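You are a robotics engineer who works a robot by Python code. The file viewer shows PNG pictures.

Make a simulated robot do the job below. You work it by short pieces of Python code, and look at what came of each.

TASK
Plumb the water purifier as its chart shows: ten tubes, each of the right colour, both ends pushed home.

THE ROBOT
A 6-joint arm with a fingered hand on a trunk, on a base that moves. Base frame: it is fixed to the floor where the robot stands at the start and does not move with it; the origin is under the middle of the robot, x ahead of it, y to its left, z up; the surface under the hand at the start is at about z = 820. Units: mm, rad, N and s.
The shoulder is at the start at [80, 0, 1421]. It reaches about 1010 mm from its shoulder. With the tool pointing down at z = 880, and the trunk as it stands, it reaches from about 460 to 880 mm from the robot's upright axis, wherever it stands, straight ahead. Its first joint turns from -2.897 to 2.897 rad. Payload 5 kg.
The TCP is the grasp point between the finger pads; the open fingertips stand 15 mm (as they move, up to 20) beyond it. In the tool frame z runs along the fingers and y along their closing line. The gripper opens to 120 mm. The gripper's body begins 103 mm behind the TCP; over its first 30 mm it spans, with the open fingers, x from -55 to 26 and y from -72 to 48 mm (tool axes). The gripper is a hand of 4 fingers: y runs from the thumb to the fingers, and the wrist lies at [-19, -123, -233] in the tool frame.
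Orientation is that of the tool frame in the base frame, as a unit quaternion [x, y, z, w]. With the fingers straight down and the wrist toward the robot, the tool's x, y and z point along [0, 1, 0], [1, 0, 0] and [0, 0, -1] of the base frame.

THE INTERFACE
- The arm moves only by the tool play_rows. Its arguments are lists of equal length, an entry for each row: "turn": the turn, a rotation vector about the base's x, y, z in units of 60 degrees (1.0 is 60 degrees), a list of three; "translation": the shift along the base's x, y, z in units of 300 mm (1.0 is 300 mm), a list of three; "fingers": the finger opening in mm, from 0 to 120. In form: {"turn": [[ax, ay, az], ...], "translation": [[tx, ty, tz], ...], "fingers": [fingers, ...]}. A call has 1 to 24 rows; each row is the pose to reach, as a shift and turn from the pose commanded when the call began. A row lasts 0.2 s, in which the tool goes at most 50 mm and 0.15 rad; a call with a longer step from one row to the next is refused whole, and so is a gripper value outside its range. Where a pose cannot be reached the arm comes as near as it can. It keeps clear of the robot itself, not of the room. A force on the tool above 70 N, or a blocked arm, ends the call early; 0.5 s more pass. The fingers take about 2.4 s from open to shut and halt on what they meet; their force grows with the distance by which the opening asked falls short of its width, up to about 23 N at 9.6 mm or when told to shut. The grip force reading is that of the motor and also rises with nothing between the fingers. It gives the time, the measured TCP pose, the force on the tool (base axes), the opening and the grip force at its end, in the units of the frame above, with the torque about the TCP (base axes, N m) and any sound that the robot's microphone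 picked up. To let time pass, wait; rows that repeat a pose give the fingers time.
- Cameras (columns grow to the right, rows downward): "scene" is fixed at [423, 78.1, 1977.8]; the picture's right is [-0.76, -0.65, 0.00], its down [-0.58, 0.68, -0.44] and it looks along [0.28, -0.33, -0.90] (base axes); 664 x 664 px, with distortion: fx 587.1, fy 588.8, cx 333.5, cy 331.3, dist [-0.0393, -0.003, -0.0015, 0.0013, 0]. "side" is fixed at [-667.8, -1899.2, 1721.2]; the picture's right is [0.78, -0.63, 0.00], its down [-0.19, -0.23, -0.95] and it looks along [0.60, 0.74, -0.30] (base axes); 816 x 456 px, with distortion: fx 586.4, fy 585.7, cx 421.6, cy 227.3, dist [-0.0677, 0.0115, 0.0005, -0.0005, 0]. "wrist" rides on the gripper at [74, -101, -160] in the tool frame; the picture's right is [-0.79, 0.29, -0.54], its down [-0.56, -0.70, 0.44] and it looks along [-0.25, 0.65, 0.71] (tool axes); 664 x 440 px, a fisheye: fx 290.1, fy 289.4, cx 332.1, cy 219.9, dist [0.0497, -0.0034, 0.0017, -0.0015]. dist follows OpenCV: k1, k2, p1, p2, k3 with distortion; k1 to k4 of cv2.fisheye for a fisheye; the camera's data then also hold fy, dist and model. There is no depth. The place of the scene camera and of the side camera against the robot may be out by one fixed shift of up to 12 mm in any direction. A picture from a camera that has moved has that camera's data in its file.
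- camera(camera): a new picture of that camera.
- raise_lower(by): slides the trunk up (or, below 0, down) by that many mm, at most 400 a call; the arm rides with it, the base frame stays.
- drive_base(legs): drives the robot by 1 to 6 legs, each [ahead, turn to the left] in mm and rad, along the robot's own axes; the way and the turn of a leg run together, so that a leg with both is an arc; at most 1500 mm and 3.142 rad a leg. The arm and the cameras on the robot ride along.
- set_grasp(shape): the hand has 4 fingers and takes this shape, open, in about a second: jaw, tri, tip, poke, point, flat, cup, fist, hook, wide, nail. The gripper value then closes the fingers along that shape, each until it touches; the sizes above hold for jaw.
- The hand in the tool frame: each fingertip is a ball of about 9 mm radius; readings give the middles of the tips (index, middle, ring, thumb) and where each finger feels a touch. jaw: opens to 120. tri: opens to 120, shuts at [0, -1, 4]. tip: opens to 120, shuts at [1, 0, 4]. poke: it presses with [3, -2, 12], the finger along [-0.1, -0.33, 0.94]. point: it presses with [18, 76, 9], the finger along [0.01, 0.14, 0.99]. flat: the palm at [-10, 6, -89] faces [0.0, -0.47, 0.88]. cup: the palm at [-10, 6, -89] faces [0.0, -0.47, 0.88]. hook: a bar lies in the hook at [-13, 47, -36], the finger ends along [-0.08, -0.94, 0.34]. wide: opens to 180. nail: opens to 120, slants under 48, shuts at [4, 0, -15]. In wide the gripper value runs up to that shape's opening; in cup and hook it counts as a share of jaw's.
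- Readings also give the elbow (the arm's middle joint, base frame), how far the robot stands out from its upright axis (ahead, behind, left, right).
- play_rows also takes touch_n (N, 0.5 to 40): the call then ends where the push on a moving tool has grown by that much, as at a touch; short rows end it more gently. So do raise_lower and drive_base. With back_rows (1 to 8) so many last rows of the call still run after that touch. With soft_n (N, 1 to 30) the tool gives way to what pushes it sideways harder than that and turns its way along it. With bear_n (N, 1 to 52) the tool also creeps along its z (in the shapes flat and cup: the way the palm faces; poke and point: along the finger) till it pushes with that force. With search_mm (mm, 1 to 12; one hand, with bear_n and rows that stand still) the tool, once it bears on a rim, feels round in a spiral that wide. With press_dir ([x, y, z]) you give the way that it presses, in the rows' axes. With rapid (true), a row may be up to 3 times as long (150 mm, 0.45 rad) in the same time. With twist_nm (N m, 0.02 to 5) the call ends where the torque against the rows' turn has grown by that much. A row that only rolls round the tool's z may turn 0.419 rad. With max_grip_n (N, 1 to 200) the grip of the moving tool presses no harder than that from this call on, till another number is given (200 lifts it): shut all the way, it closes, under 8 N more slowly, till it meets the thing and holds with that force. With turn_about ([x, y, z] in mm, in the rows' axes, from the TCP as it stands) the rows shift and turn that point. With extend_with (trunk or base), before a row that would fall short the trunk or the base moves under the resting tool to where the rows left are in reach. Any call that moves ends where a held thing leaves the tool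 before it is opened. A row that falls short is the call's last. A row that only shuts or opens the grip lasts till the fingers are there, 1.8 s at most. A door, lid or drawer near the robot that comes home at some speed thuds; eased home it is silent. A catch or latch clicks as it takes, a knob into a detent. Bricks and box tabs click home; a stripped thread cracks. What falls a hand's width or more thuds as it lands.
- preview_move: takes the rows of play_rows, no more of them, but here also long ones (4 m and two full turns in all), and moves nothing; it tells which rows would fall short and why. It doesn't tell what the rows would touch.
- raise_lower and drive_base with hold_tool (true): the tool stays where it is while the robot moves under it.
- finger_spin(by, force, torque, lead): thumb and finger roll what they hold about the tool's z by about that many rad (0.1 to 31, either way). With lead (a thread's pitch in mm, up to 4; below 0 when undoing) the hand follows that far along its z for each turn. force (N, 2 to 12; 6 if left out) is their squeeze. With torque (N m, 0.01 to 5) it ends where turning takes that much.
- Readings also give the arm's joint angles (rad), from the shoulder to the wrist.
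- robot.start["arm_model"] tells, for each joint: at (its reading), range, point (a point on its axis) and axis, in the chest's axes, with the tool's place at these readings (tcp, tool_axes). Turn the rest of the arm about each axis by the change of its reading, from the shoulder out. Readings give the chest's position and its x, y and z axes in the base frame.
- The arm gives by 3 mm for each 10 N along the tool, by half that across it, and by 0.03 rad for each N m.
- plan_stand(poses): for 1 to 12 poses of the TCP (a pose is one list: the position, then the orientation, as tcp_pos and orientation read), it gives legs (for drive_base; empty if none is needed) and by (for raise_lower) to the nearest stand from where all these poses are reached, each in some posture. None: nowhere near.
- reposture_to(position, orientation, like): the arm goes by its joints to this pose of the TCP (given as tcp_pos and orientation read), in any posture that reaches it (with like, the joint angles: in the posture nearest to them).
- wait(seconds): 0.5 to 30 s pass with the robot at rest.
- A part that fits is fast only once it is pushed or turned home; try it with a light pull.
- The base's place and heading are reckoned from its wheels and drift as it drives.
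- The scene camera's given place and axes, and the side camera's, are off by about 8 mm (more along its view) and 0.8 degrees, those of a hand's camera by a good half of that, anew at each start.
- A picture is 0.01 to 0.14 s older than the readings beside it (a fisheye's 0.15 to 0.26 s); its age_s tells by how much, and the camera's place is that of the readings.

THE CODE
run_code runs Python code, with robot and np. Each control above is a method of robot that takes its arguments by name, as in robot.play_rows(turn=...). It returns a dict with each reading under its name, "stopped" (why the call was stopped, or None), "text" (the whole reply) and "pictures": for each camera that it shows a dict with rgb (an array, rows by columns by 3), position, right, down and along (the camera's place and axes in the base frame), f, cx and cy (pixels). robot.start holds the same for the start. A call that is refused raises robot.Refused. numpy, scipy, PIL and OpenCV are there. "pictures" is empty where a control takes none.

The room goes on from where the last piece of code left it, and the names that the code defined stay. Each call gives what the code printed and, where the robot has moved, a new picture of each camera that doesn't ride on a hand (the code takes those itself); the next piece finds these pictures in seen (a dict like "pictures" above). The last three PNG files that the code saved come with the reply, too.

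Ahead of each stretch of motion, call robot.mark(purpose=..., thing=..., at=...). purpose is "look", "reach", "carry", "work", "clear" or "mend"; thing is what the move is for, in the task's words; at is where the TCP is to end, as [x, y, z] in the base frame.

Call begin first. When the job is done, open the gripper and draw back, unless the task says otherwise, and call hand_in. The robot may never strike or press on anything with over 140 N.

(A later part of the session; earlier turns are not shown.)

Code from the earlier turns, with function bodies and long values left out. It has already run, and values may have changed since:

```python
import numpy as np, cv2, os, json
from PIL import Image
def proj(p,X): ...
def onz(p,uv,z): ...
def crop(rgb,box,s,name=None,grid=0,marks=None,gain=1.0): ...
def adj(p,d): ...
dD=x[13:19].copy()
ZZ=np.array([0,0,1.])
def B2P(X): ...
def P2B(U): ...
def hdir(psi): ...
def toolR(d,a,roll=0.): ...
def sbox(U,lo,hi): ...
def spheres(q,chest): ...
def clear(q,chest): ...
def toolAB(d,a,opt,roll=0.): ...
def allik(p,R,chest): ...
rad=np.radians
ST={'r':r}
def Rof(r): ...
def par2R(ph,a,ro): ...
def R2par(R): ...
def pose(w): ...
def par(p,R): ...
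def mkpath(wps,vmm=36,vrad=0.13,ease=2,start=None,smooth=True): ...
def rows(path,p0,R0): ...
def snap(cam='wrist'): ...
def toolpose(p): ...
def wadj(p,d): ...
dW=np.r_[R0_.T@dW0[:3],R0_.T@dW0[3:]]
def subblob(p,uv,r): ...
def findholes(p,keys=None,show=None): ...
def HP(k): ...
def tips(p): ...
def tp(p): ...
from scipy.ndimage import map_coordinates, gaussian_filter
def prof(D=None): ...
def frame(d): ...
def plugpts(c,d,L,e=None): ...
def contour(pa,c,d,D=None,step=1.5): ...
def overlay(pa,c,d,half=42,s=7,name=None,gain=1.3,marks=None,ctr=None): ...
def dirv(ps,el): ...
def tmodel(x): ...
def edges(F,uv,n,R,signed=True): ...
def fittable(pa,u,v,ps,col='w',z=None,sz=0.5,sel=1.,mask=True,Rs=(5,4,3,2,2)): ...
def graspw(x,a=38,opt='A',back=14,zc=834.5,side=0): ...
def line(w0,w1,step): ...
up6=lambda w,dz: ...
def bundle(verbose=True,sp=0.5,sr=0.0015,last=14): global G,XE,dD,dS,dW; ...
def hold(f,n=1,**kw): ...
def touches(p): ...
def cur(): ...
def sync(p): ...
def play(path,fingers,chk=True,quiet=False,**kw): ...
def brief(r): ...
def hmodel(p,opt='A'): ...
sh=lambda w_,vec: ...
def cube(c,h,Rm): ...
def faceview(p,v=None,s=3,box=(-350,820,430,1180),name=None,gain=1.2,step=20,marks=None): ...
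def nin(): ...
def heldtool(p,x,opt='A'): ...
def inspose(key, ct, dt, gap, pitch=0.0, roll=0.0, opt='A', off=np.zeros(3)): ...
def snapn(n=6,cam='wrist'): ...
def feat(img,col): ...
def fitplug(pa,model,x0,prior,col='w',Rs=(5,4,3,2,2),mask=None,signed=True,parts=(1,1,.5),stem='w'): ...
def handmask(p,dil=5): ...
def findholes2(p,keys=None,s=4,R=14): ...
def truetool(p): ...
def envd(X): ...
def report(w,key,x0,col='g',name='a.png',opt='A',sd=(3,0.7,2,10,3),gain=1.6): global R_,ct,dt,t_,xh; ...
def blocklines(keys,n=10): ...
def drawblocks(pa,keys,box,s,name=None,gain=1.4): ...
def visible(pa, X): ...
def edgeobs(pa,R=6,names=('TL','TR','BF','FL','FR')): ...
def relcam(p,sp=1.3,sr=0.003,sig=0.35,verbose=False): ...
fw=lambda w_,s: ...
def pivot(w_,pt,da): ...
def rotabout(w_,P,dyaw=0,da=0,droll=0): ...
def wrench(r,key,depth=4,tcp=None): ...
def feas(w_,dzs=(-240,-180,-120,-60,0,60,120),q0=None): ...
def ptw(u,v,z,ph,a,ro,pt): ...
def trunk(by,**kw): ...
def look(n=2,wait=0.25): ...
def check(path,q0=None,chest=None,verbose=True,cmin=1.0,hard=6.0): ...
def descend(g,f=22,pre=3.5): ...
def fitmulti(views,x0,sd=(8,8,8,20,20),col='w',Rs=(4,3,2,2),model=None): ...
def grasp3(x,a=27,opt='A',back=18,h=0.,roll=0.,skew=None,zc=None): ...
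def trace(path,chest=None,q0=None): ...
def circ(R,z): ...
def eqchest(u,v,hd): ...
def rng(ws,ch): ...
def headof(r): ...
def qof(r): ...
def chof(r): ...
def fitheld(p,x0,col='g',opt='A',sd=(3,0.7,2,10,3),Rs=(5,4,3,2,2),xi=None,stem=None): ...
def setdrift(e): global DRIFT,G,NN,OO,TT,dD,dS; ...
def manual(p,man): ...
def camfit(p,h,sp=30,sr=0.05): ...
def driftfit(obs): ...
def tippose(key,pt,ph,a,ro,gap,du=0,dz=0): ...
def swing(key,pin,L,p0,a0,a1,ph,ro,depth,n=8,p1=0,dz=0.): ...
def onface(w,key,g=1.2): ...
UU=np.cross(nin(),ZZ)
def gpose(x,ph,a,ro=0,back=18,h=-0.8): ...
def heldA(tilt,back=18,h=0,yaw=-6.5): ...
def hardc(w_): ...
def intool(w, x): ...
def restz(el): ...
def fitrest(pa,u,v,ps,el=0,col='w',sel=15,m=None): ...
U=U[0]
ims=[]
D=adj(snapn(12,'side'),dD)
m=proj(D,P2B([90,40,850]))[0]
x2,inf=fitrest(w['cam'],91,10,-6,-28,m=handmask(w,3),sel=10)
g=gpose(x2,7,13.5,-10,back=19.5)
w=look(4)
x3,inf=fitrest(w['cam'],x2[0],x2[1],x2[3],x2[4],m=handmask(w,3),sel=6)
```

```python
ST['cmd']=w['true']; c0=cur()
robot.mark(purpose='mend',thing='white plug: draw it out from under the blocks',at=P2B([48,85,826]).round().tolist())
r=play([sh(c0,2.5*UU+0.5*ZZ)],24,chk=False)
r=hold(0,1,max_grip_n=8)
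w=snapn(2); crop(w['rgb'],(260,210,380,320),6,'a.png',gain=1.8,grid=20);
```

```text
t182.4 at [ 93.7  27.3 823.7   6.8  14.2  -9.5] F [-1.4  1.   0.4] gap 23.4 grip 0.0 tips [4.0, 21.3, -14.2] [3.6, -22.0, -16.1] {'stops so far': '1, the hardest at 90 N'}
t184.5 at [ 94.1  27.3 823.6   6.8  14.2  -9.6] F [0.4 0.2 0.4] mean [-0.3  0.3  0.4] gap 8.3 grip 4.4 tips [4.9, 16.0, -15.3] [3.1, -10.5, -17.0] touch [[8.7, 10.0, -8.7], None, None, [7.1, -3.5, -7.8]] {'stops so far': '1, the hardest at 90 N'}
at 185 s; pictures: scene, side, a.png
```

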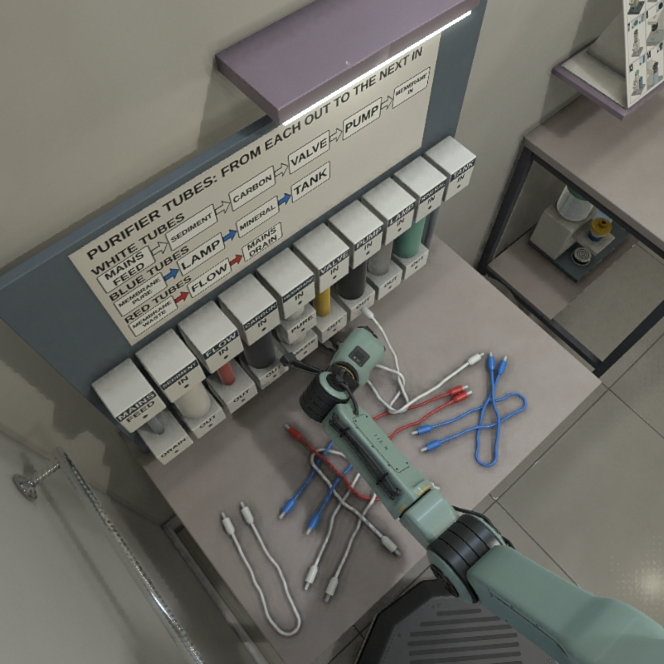

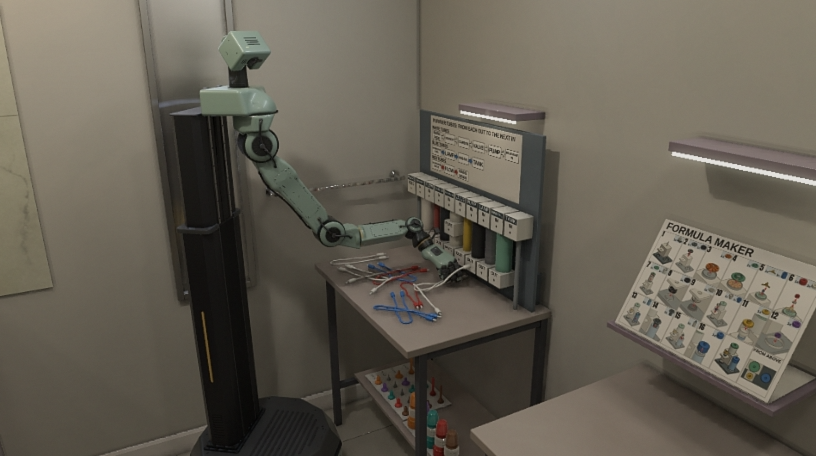

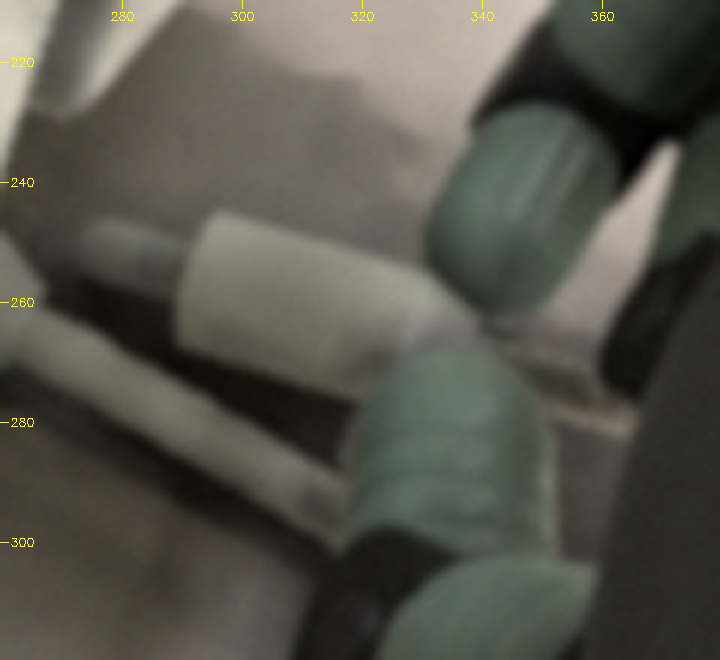

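```python
ST['cmd']=cur()
tgt=np.array([52,80,830,52,2,0.])
pth=mkpath([cur()+[-2,18,10,4,-2,5],[70,72,836,30,5,0],tgt],vmm=16,vrad=0.12,ease=1); 
r=play(pth,0)
w=look(3); crop(w['rgb'],(0,0,664,440),1.5,'a.png',gain=1.4); crop(w['rgb'],(260,210,380,320),6,'b.png',gain=1.6,grid=20);
```

```text
rows 9 ik True margin (0.7, 4, 3) hard (13.9, 0, 'front', 0) fingers (5.6, 14, 'table', 0) dq 0.16 q_end [ 0.29  0.3   1.49 -0.29 -1.22  0.55]
t186.8 at [ 52.4  79.7 831.6  51.9   2.3  -0.4] F [ 0.   0.  -0.4] gap 7.8 grip 8.0 tips [4.9, 16.0, -15.3] [3.1, -10.5, -17.0] touch [[9.5, 9.8, -8.4], None, None, [7.3, -4.8, -8.2]] {'stops so far': '1, the hardest at 90 N'}
true [ 51.7  80.6 830.5  51.5   2.4  -0.5] cmd [ 52.  80. 830.  52.   2.   0.] holes 5
at 187 s; pictures: scene, side, a.png, b.png
```

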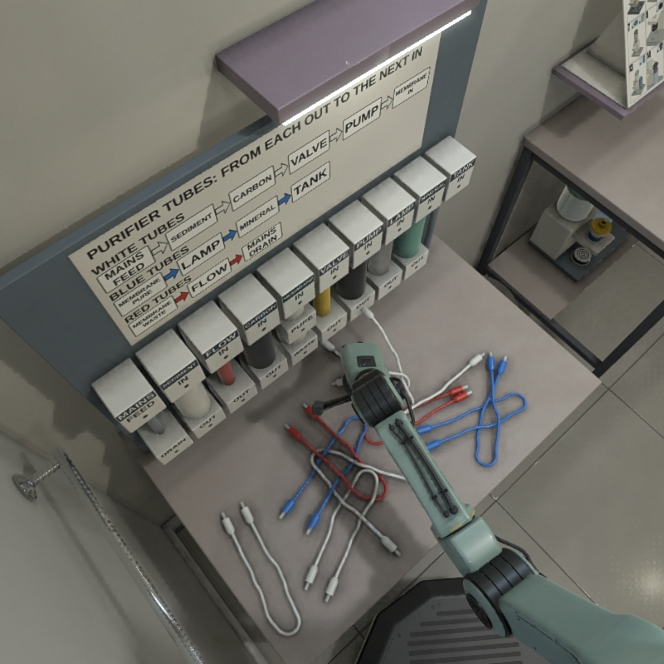

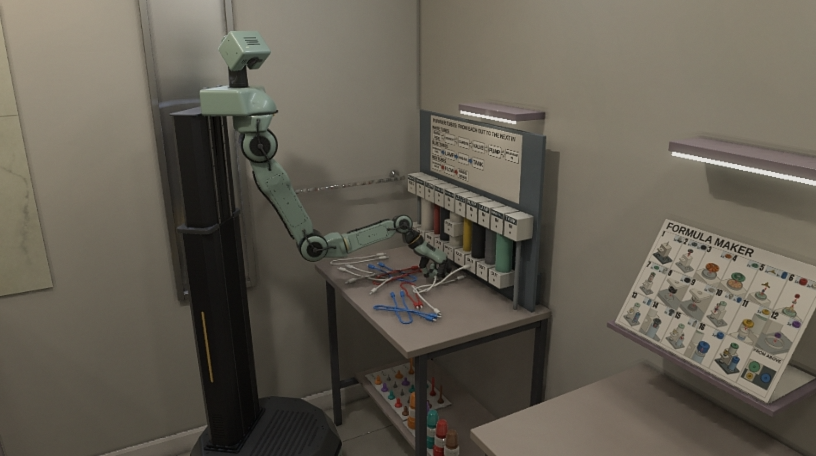

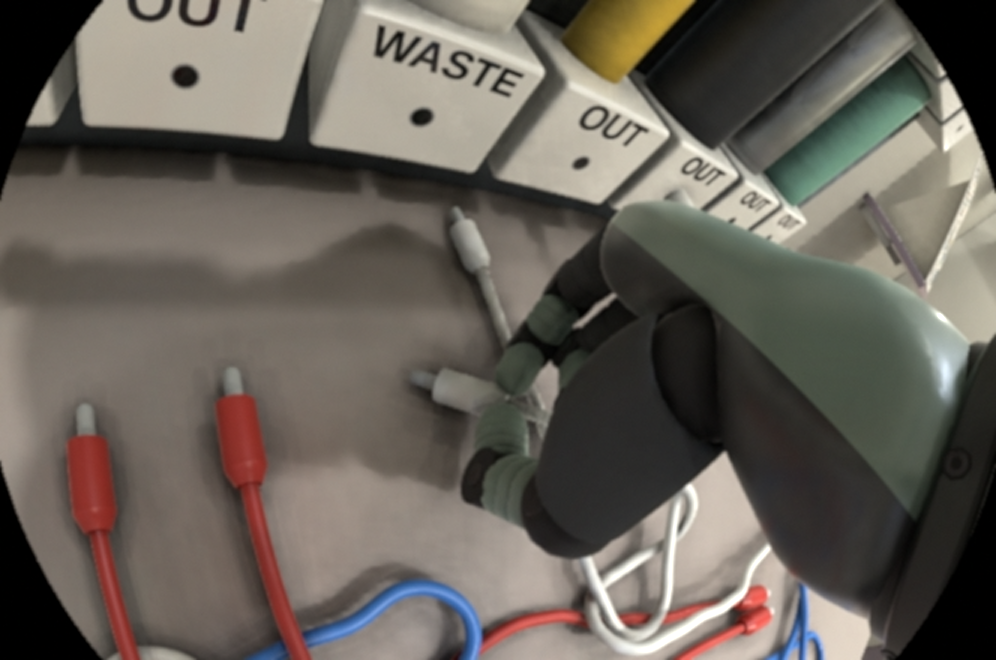

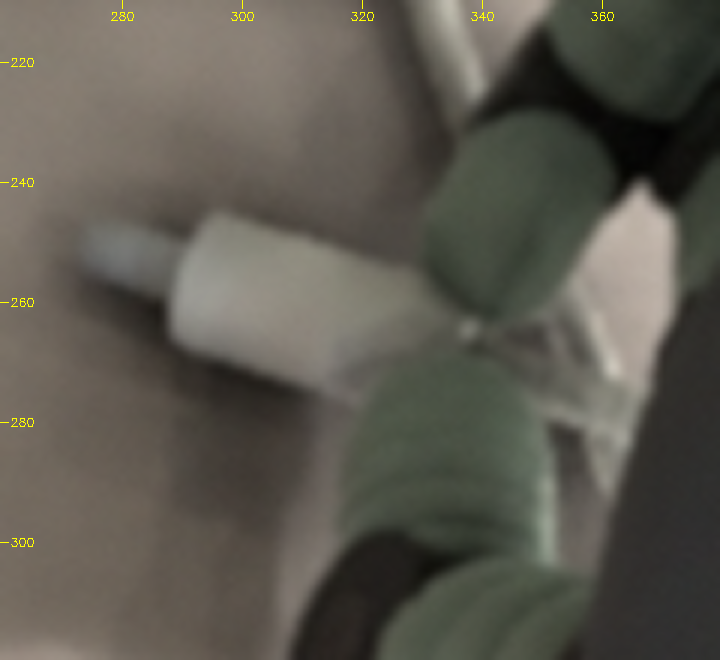

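```python
ST['cmd']=w['true']
U=B2P(onz(w['cam'],np.array([293,256.]),829))[0]; x3,inf=fitrest(w['cam'],U[0],U[1],45,-28,m=handmask(w,3),sel=10); print(x3,inf['rms'],intool(w,x3))
r=hold(26,1)
w=look(4); x4,inf=fitrest(w['cam'],x3[0],x3[1],x3[3],x3[4],m=handmask(w,3),sel=15); print(x4,inf['rms'],intool(w,x4))
overlay(w['cam'],*tmodel(x4),name='b.png',gain=1.8,half=55,s=6,marks=list(proj(wadj(w,dW),tips(w)[[0,3]])));
```

```text
[ 31.52  59.36 829.14  48.29 -30.3 ] 0.5 [31.2  4.   1.9 32.8  2.5]
t188.3 at [ 52.5  79.4 831.5  51.9   2.4  -0.4] F [-0.1  0.4 -0.7] mean [0.1 0.3 0.1] gap 26.8 grip 0.0 tips [4.4, 22.9, -14.8] [2.6, -23.0, -15.9] {'stops so far': '1, the hardest at 90 N'}
true [ 51.4  80.7 831.   52.    2.5  -0.4] cmd [ 51.7  80.6 830.5  51.5   2.4  -0.5] holes 3
[ 39.9   52.16 829.48  27.9  -32.29] 0.64 [33.3  5.3  1.  37.3 20. ]
at 188 s; pictures: scene, side, b.png
```

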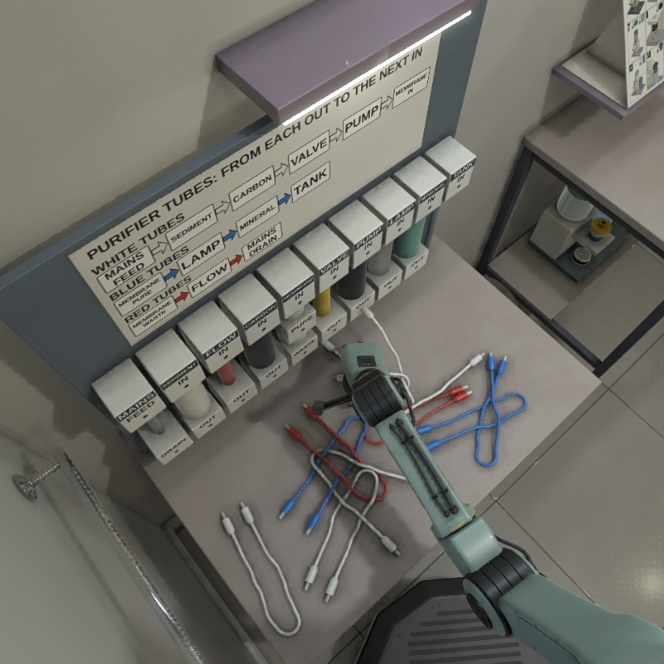

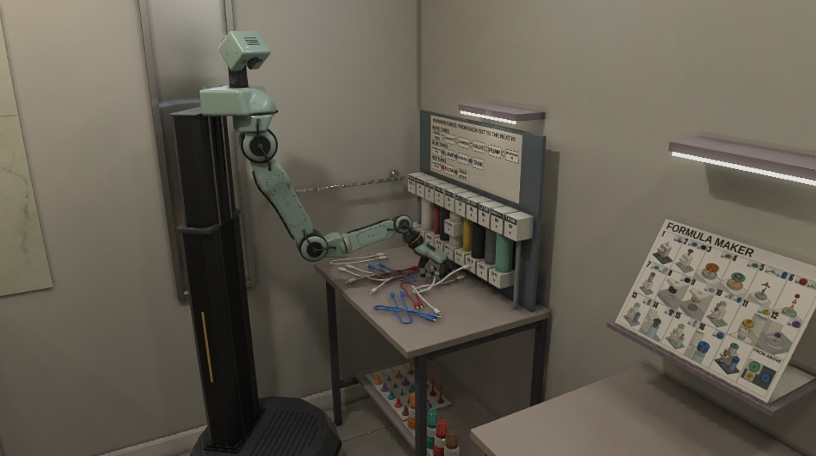

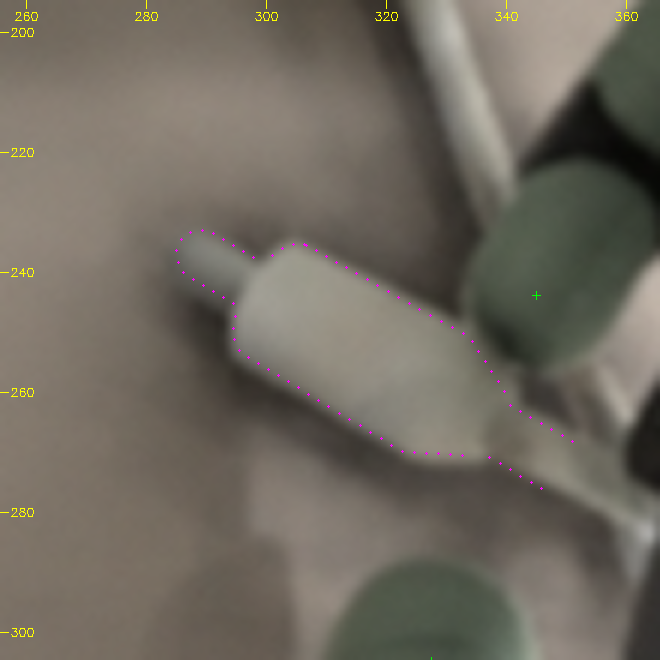

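```python
ST['cmd']=w['true']
robot.mark(purpose='reach',thing='white tube, end for VALVE OUT',at=P2B([45,66,823]).round().tolist())
g=gpose(x4,22,-2,0,back=17); pre=up6(g,17)
r=play(mkpath([sh(cur(),4*UU+14*ZZ)+[0,0,0,-6,-2,0],pre],vmm=14,ease=1),26)
w=look(4); x5,inf=fitrest(w['cam'],x4[0],x4[1],x4[3],x4[4],m=handmask(w,3),sel=15); print(x5,inf['rms'],intool(w,x5))
overlay(w['cam'],*tmodel(x5),name='b.png',gain=1.8,half=55,s=6,marks=list(proj(wadj(w,dW),tips(w)[[0,3]])));
```

```text
g [ 49.6  68.8 822.2  22.   -2.    0. ] in-hand tilt 30.4 yaw -5.0
rows 6 ik True margin (0.52, 4, 5) hard (34.3, 0, 'front', 5) fingers (21.8, 14, 'table', 0) dq 0.12 q_end [ 0.16  0.47  1.26 -0.6  -1.49  1.12]
t190.1 at [ 50.4  68.  838.8  21.6  -2.2   0.1] F [-0.2 -0.3  0.1] gap 26.5 grip 0.0 tips [3.5, 22.3, -14.7] [2.6, -23.0, -15.9] {'stops so far': '1, the hardest at 90 N'}
true [ 49.3  68.9 838.5  21.8  -2.5   0.2] cmd [ 49.6  68.8 839.2  22.   -2.    0. ] holes 2
[ 35.82  52.86 829.48  32.59 -32.47] 1.07 [26.8 -1.1 12.3 30.5 -9. ]
at 190 s; pictures: scene, side, b.png
```

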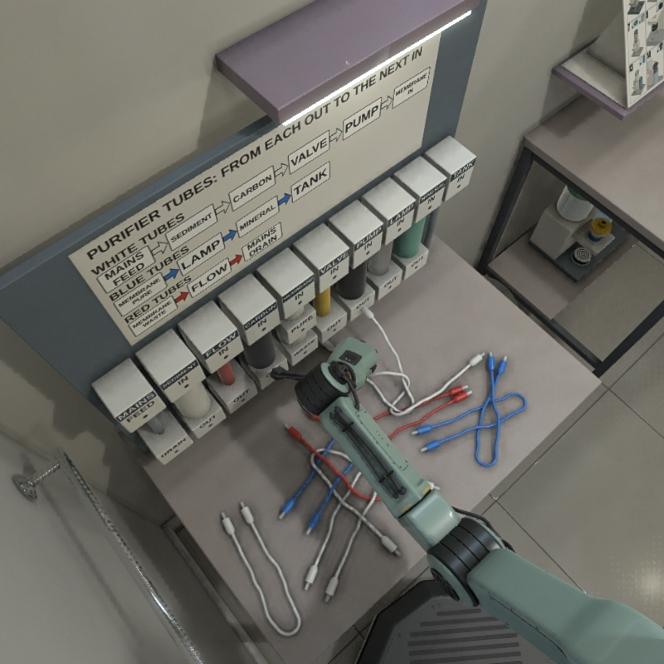

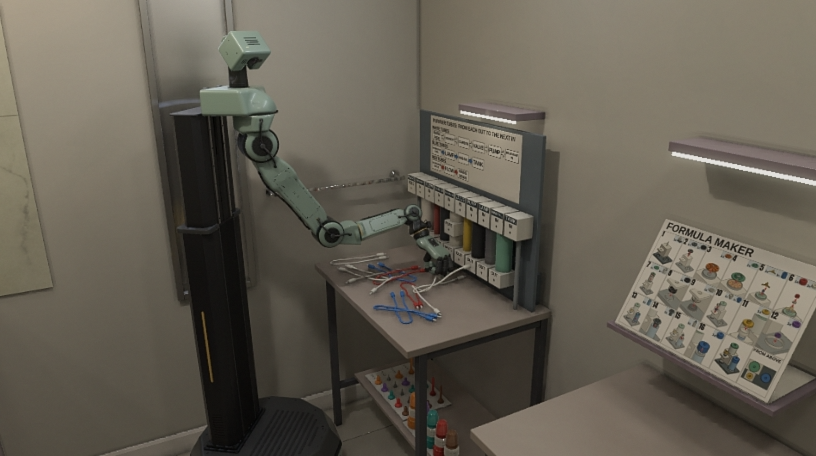

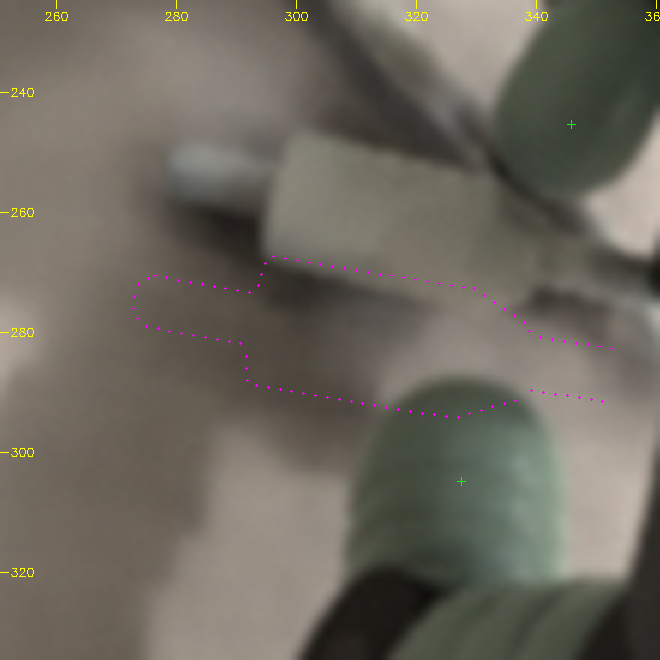

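```python
def coarse(pa,c,d,col='w',m=None,R=26,rots=(-24,-16,-8,0,8,16,24)):
    # best image shift/turn of the plug outline; returns image points of shoulder centre and a point 22 mm behind
    F=feat(gaussian_filter(pa['rgb'].astype(float),(0.8,0.8,0)),col)
    if col=='w': F=np.log(F+15)*100
    Fw=np.log(gaussian_filter(pa['rgb'].astype(float).mean(2),0.8)+15)*100
    L,n,part=contour(pa,c,d,step=2.); uv=proj(pa,plugpts(c,d,L)); key=proj(pa,np.array([c,c-22*d])); o=key.mean(0); best=(-1e9,)
    sx,sy=np.meshgrid(np.arange(-R,R+1,1.5),np.arange(-R,R+1,1.5)); Sh=np.c_[sx.ravel(),sy.ravel()]
    for t in rots:
        M=np.array([[np.cos(rad(t)),-np.sin(rad(t))],[np.sin(rad(t)),np.cos(rad(t))]]); P=(uv-o)@M.T+o; N=n@M.T
        Q=P[None]+Sh[:,None]; g=lambda A,Q:map_coordinates(A,[Q[...,1],Q[...,0]],order=1,mode='nearest')
        sc=np.where(part>0,g(F,Q-1.7*N)-g(F,Q+1.7*N),g(Fw,Q-1.7*N)-g(Fw,Q+1.7*N)); sc=np.clip(sc,-15,30)
        if m is not None: sc=np.where(g(m.astype(float),Q)>0.5,3,sc)
        sc=(sc*np.array([1,1,.5])[part]).mean(1)-0.02*np.linalg.norm(Sh,axis=1)-0.01*abs(t); i=sc.argmax()
        if sc[i]>best[0]: best=(sc[i],(key-o)@M.T+o+Sh[i])
    return best
def findrest(w,x0,col='w',sel=10,R=26,pa=None):
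    pa=pa or w['cam']; m=handmask(w,3); c,d=tmodel(x0); sc,k=coarse(pa,c,d,col,m,R)
    a=B2P(onz(pa,k[0],c[2]))[0]; b=B2P(onz(pa,k[1],(c-22*d)[2]))[0]; ps=np.degrees(np.arctan2(-(a[0]-b[0]),-(a[1]-b[1]))); ps=x0[3]+(ps-x0[3]+180)%360-180
    x,inf=fitrest(pa,a[0],a[1],ps,x0[4],col=col,sel=sel,m=m); print('plug',x.round(1),'score',round(sc,1),inf['rms'],inf['W']); return x
x5=findrest(w,x4); print(intool(w,x5))
overlay(w['cam'],*tmodel(x5),name='b.png',gain=1.8,half=55,s=6,marks=list(proj(wadj(w,dW),tips(w)[[0,3]])));
```

```text
plug [ 41.   61.2 829.4  33.1 -32.3] score 5.6 0.26 4.0
[18.5 -0.4 17.7 30.3 -9.4]
at 190 s; pictures: b.png
```

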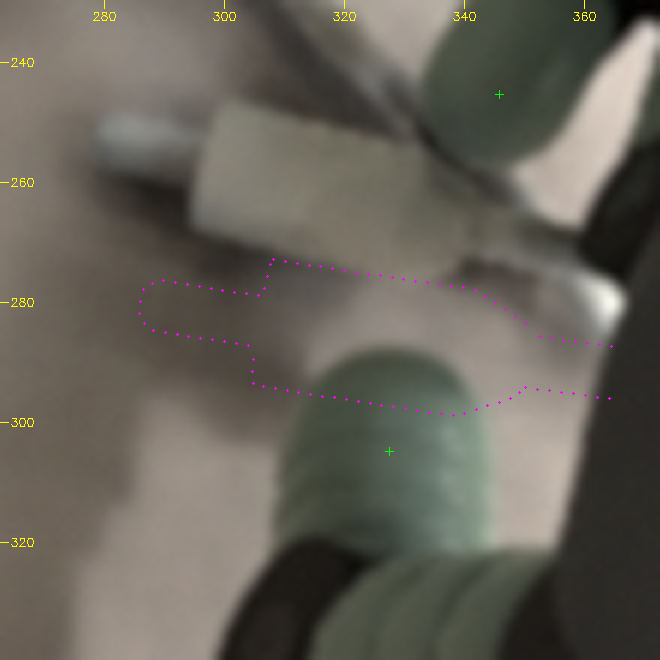

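```python
x5=findrest(w,x4,col='g'); print(intool(w,x5))
im=overlay(w['cam'],*tmodel(x5),gain=1.8,half=55,s=5,marks=list(proj(wadj(w,dW),tips(w)[[0,3]])))
F=feat(gaussian_filter(w['rgb'].astype(float),(0.5,0.5,0)),'g'); Fi=np.repeat(((F+80)*2.4)[...,None],3,2)*(1-0.5*handmask(w,3)[...,None]*np.array([1,0,1]))
Image.fromarray(np.hstack([im,crop(Fi,(255,210,365,320),5)])).save('b.png')
```

```text
plug [ 24.6  67.8 829.4  54.1 -32.3] score 5.9 0.47 3.0
[ 26.8  -9.1  16.4  34.3 -26.7]
at 190 s; pictures: b.png
```

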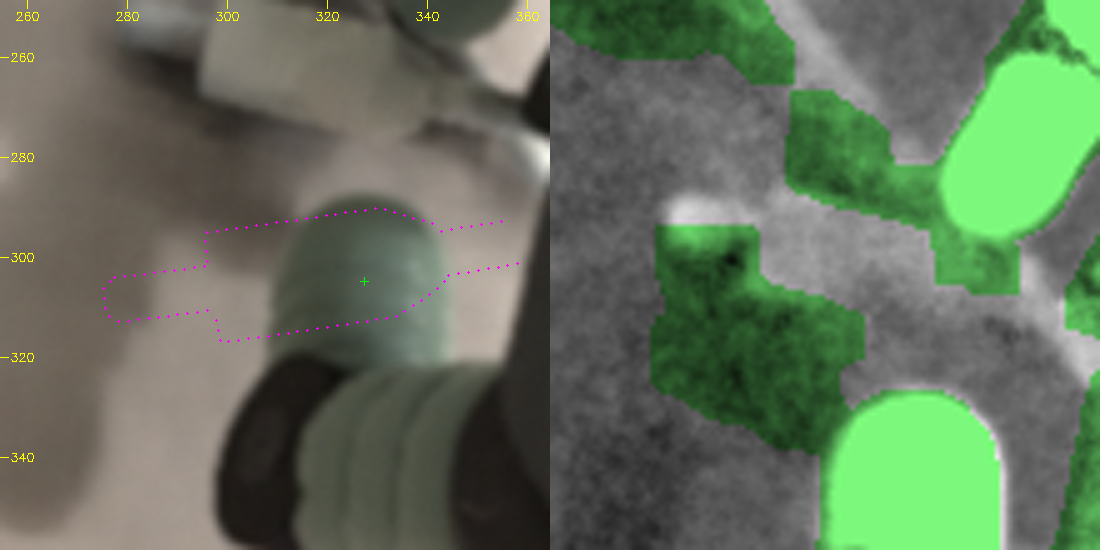

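```python
def handmask(p,dil=5):
    rgb=gaussian_filter(p['rgb'].astype(float),(0.9,0.9,0)); R,Gc,B=rgb[...,0],rgb[...,1],rgb[...,2]
    m=((Gc>R*1.08)&(Gc>B*1.02))|((rgb.max(2)<60)&(R<Gc*1.075+0.5))
    m=cv2.morphologyEx(m.astype(np.uint8),cv2.MORPH_OPEN,np.ones((7,7),np.uint8))
    cv2.fillPoly(m,[np.array([[358,335],[364,290],[378,255],[402,222],[402,150],[450,135],[640,225],[663,225],[663,439],[600,439],[480,320],[400,378],[365,378]])],1)
    return cv2.dilate(m,np.ones((dil,dil),np.uint8))>0
_feat0=feat
def feat(img,col):
    if col=='x': return 0.5*_feat0(img,'g')+np.log(img.mean(-1)+15)*45
    return _feat0(img,col)
x5=findrest(w,x4,col='x',R=30); print(intool(w,x5))
im=overlay(w['cam'],*tmodel(x5),gain=1.8,half=55,s=5,marks=list(proj(wadj(w,dW),tips(w)[[0,3]])))
F=feat(gaussian_filter(w['rgb'].astype(float),(0.5,0.5,0)),'x'); Fi=np.repeat(((F-130)*2.4)[...,None],3,2)*(1-0.5*handmask(w,3)[...,None]*np.array([1,0,1]))
Image.fromarray(np.hstack([im,crop(Fi,(255,210,365,320),5)])).save('b.png')
```

```text
plug [ 48.   43.9 830.   23.  -35.9] score 6.6 0.63 29.0
[29.5  9.8  8.3 33.4 -0.8]
at 190 s; pictures: b.png
```

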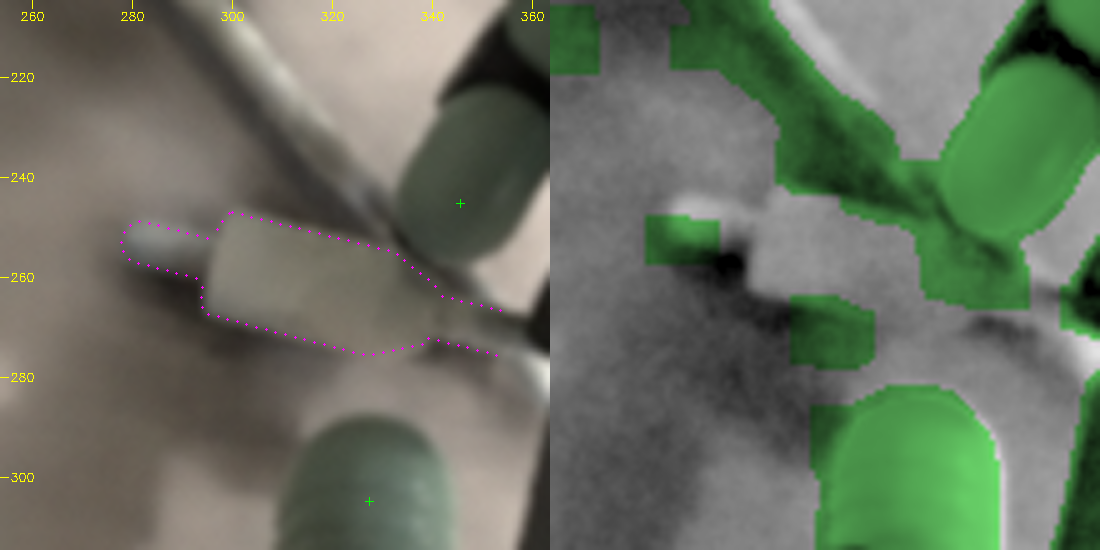

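```python
def handmask(p,dil=5):
    rgb=gaussian_filter(p['rgb'].astype(float),(0.9,0.9,0)); R,Gc,B=rgb[...,0],rgb[...,1],rgb[...,2]
    m=((Gc>R*1.08)&(Gc>B*1.02))
    m=cv2.morphologyEx(m.astype(np.uint8),cv2.MORPH_OPEN,np.ones((9,9),np.uint8))
    cv2.fillPoly(m,[np.array([[358,335],[360,262],[378,245],[402,222],[402,150],[450,135],[640,225],[663,225],[663,439],[600,439],[480,320],[400,378],[365,378]])],1)
    return cv2.dilate(m,np.ones((dil,dil),np.uint8))>0
x5=findrest(w,x5,col='x',R=6)
ST['cmd']=w['true']; g=gpose(x5,20,-4,0,back=16); check([g])
r=play(mkpath([up6(g,19),up6(g,12),g],vmm=10,ease=1),34,quiet=True)
w=look(4); x6=findrest(w,x5,col='x',R=24); print(intool(w,x6))
overlay(w['cam'],*tmodel(x6),name='b.png',gain=1.8,half=55,s=6,marks=list(proj(wadj(w,dW),tips(w)[[0,3]])));
```

```text
plug [ 47.6  44.  830.5  23.2 -39. ] score 13.8 0.7 55.0
g [ 55.6  60.1 824.5  20.   -4.    0. ] in-hand tilt 35.0 yaw -2.5
rows 1 ik True margin (0.54, 4, 0) hard (15.4, 0, 'front', 0) fingers (10.7, 16, 'table', 0) dq 0.13 q_end [ 0.17  0.53  1.12 -0.62 -1.46  1.18]
t191.2 at [ 56.8  59.  824.9  19.7  -3.6  -0.2] F [-1.3 -0.3  0.3] gap 33.1 grip 0.0 tips [4.7, 25.1, -14.4] [2.5, -27.1, -16.1] {'stops so far': '1, the hardest at 90 N'}
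true [ 57.5  59.9 823.7  20.   -4.1  -0.2] cmd [ 55.6  60.1 824.5  20.   -4.    0. ] holes 2
plug [ 59.   35.9 830.2   7.1 -36.7] score 17.3 0.73 66.0
[20.7  7.3 -3.2 33.3 10.2]
at 191 s; pictures: scene, side, b.png
```

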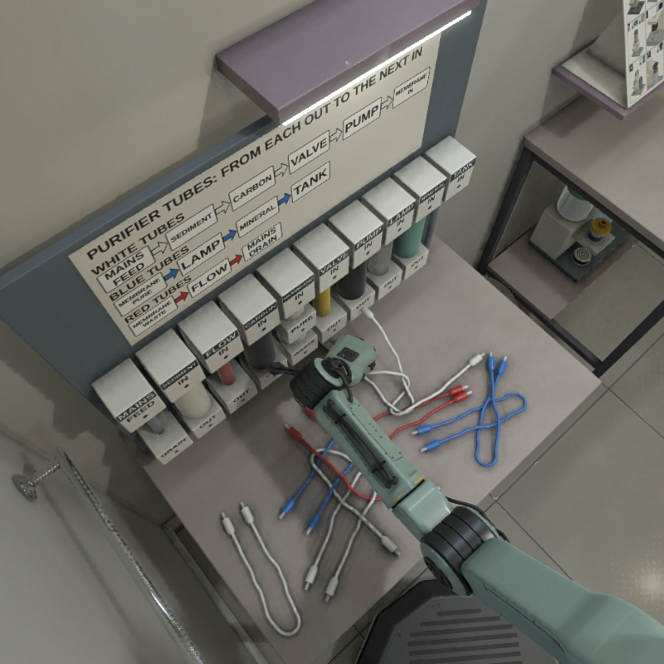

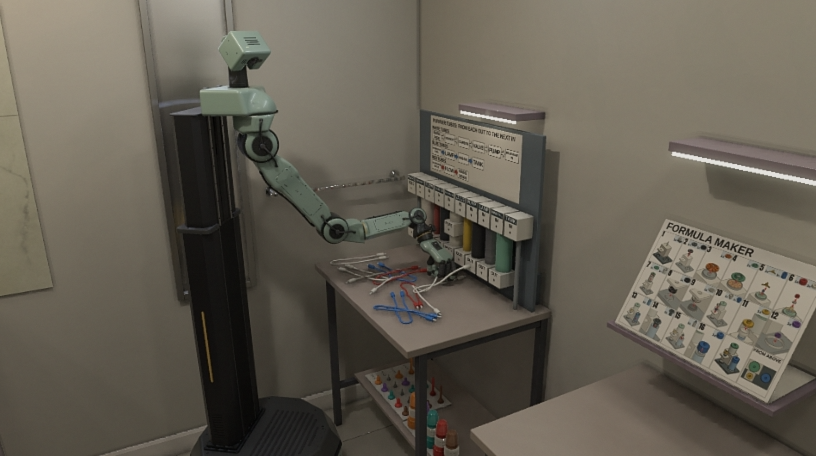

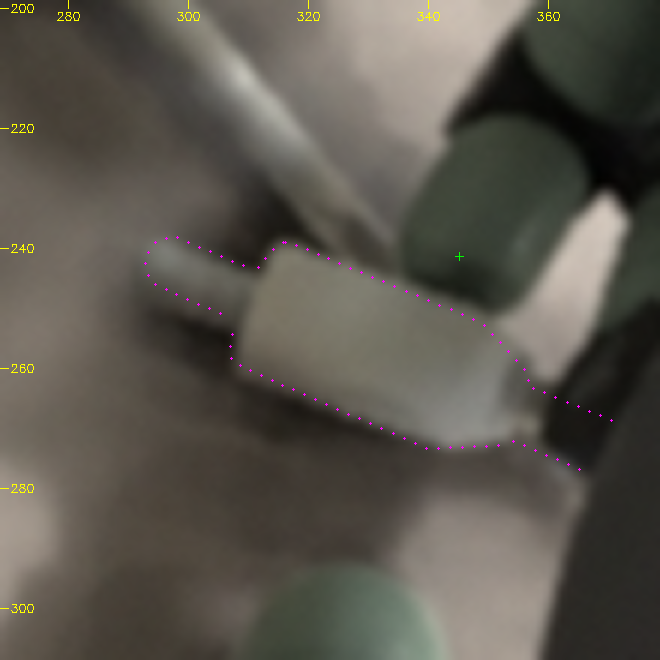

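```python
ST['cmd']=w['true']; c0=cur(); g=sh(c0,4.5*hdir(rad(15))); check([g])
r=play([g],24,chk=False)
w=look(2); x7=findrest(w,x6,col='x',R=8); it=intool(w,x7); print(it)
if -2.6<it[2]<0.8 and 13<it[0]<20.5:
    r=hold(0,1,max_grip_n=200)
    w=look(3); xh,inf,(c,d)=fitheld(w,[it[0],0,it[2],it[3],it[4]/2],col='x',sd=(3,.7,2,10,6)); print(xh,inf['rms'],inf['W'])
    overlay(wadj(w,dW),c,d,name='b.png',gain=1.8,half=55,s=6,marks=list(proj(wadj(w,dW),tips(w)[[0,3]])))
else: overlay(w['cam'],*tmodel(x7),name='b.png',gain=1.8,half=55,s=6,marks=list(proj(wadj(w,dW),tips(w)[[0,3]])))
```

```text
rows 1 ik True margin (0.56, 4, 0) hard (10.8, 0, 'front', 0) fingers (10.0, 14, 'table', 0) dq 0.02 q_end [ 0.16  0.55  1.09 -0.63 -1.45  1.19]
t192.0 at [ 55.   53.  824.   19.7  -3.6  -0.2] F [ 0.1 -0.4  0. ] gap 28.4 grip 0.1 tips [4.6, 22.6, -15.1] [2.9, -22.6, -16.2] {'stops so far': '1, the hardest at 90 N'}
true [ 53.8  55.7 825.5  20.   -4.1   0. ] cmd [ 56.4  55.5 823.7  20.   -4.1  -0.2] holes 2
plug [ 54.6  39.7 830.   15.3 -35.2] score 14.6 0.81 61.0
[14.8  6.6  3.3 31.3  3.9]
at 192 s; pictures: scene, side, b.png
```

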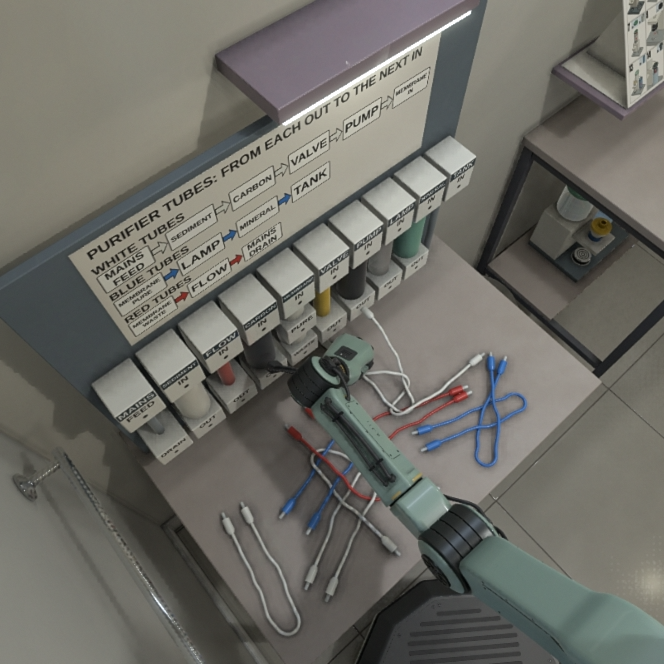

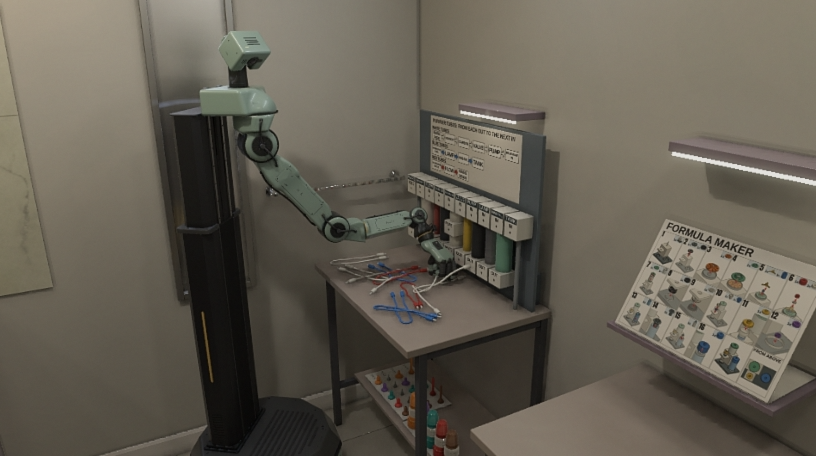

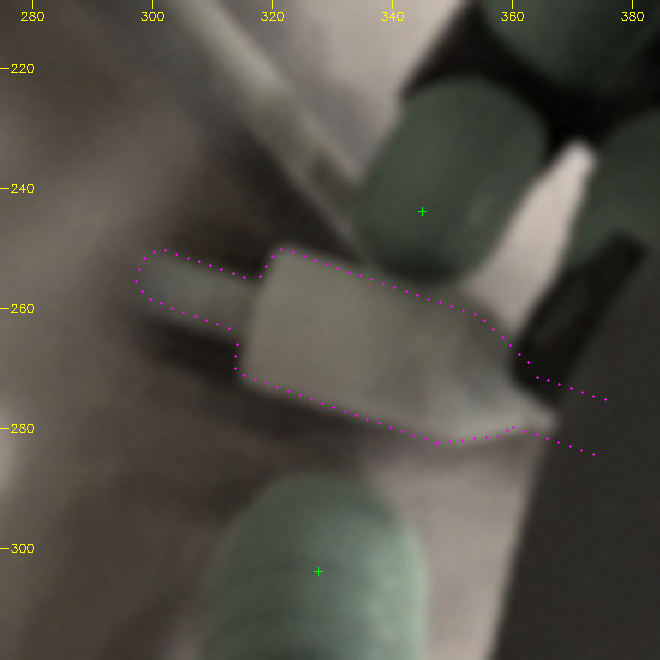

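```python
c0=cur(); g=sh(c0,-6.5*hdir(rad(20))-1.5*ZZ)
r=play([g,g],16,chk=False)
w=look(3); x7=findrest(w,x7,col='x',R=16); it=intool(w,x7); print(it)
T=np.array(r['fingertips']); xh,inf,(c,d)=fitheld(w,[it[0],(T[0,1]-T[3,1])/2-16,it[2],it[3],it[4]],col='x',sd=(3,1.0,3,10,6)); print(xh,inf['rms'],inf['W'])
overlay(wadj(w,dW),c,d,name='b.png',gain=1.8,half=55,s=6,marks=list(proj(wadj(w,dW),tips(w)[[0,3]])));
```

```text
t193.7 at [ 58.3  59.  822.8  19.8  -3.5  -0.2] F [-0.1 -0.2 -0.3] gap 18.5 grip 4.3 tips [4.1, 17.1, -14.6] [2.2, -19.1, -17.3] {'stops so far': '1, the hardest at 90 N'}
true [ 58.   60.8 822.9  20.1  -3.9  -0.2] cmd [ 58.6  61.7 822.2  20.   -4.1  -0.2] holes 2
plug [ 50.3  43.1 830.   21.5 -35.8] score 13.4 1.04 57.0
[16.6  0.5 -1.6 31.9 -1.3]
[17.71  1.56 -0.52 30.26 -3.2 ] 1.08 55.0
at 194 s; pictures: scene, side, b.png
```

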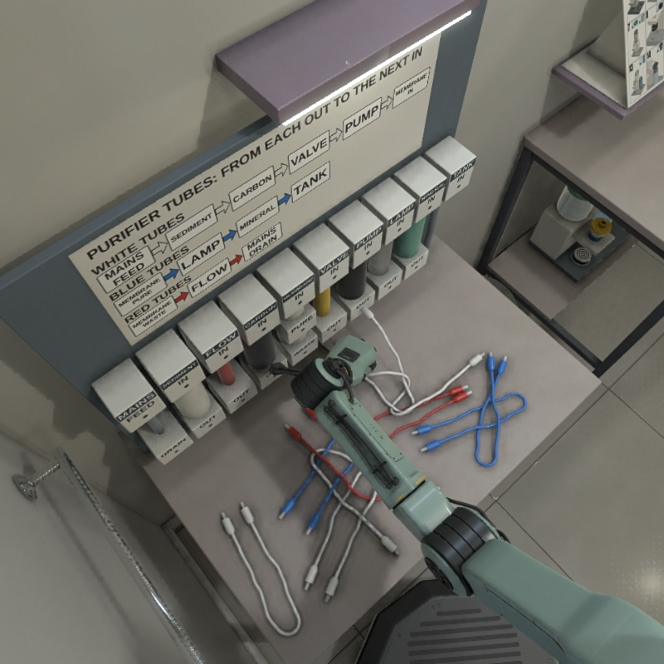

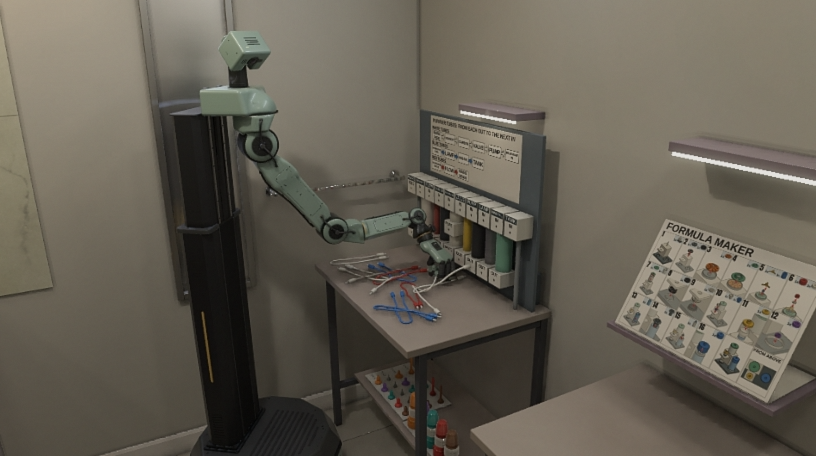

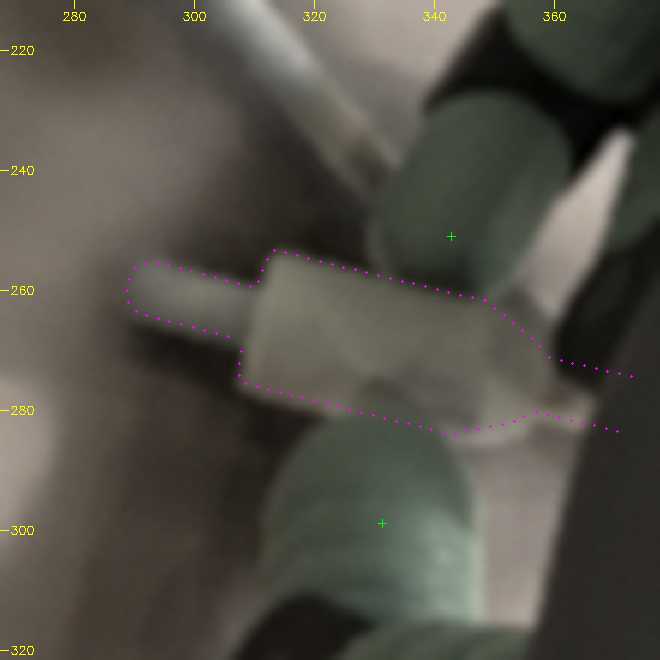

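```python
r=play([up6(cur(),-0.8)],16,chk=False)
r=hold(0,1,max_grip_n=200); r0=r
ct,dt=heldA(31,17,-0.5); tg=inspose('VALVE_B',ct,dt,10,roll=-8); c0=cur()
pth=mkpath([c0+[3,8,35,-4,6,-2],fw(up6(tg,-4),-22),tg],vmm=26,vrad=0.14,ease=1); print(tg); check([fw(tg,24)],q0=check(pth)[1])
robot.mark(purpose='carry',thing='white tube, end for VALVE OUT',at=P2B(fw(tg,24)[:3]).round().tolist())
r=play(pth,0,quiet=True)
w=look(2); report(w,'VALVE_B',[17,0,-0.5,30,-6.5],col='x',name='b.png',sd=(3,0.7,2,10,1.5)); crop(w['rgb'],(0,0,664,440),1.5,'a.png',gain=1.3);
```

```text
t194.5 at [ 58.5  58.4 822.2  19.7  -3.5  -0.1] F [0.5 0.1 0.5] gap 15.3 grip 0.1 tips [3.8, 16.9, -13.6] [3.9, -18.3, -16.2] {'stops so far': '1, the hardest at 90 N'}
t195.6 at [ 58.5  58.3 822.3  19.7  -3.5  -0.1] F [ 0.   0.  -0.4] mean [-0.3 -0.1 -0.2] gap 3.5 grip 23.2 tips [6.7, 9.1, -14.4] [1.3, -11.5, -17.7] touch [[6.1, 6.9, -15.8], None, None, [2.5, -6.6, -17.4]] {'stops so far': '1, the hardest at 90 N'}
[ 85.23  28.94 894.22  -6.71  31.91  -7.95]
rows 7 ik True margin (0.52, 4, 1) hard (23.0, 0, 'front', 0) fingers (19.6, 14, 'table', 0) dq 0.16 q_end [ 0.13  0.4   1.34 -0.86 -1.34  1.87]
rows 1 ik True margin (0.69, 4, 0) hard (20.3, 0, 'front', 0) fingers (4.8, 14, 'front', 0) dq 0.11 q_end [ 0.13  0.47  1.24 -0.86 -1.31  1.9 ]
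t197.6 at [ 84.9  29.3 895.6  -6.6  32.5  -7.8] F [ 0.  -0.7 -0.1] gap 2.5 grip 22.5 tips [5.2, 9.6, -14.0] [0.4, -12.1, -16.7] touch [[4.7, 7.5, -13.8], None, None, [1.1, -5.8, -15.8]] {'stops so far': '1, the hardest at 90 N'}
true [ 84.4  29.9 894.2  -6.5  32.2  -7.8] cmd [ 85.2  28.9 894.2  -6.7  31.9  -7.9] holes 4
held [17.    0.13 -1.27 27.57 -6.48] 0.73 31.0 | tip-hole (u,v,z) [-0.2 11.9  1.9] yaw,pitch -0.7 3.7
at 198 s; pictures: scene, side, b.png, a.png
```

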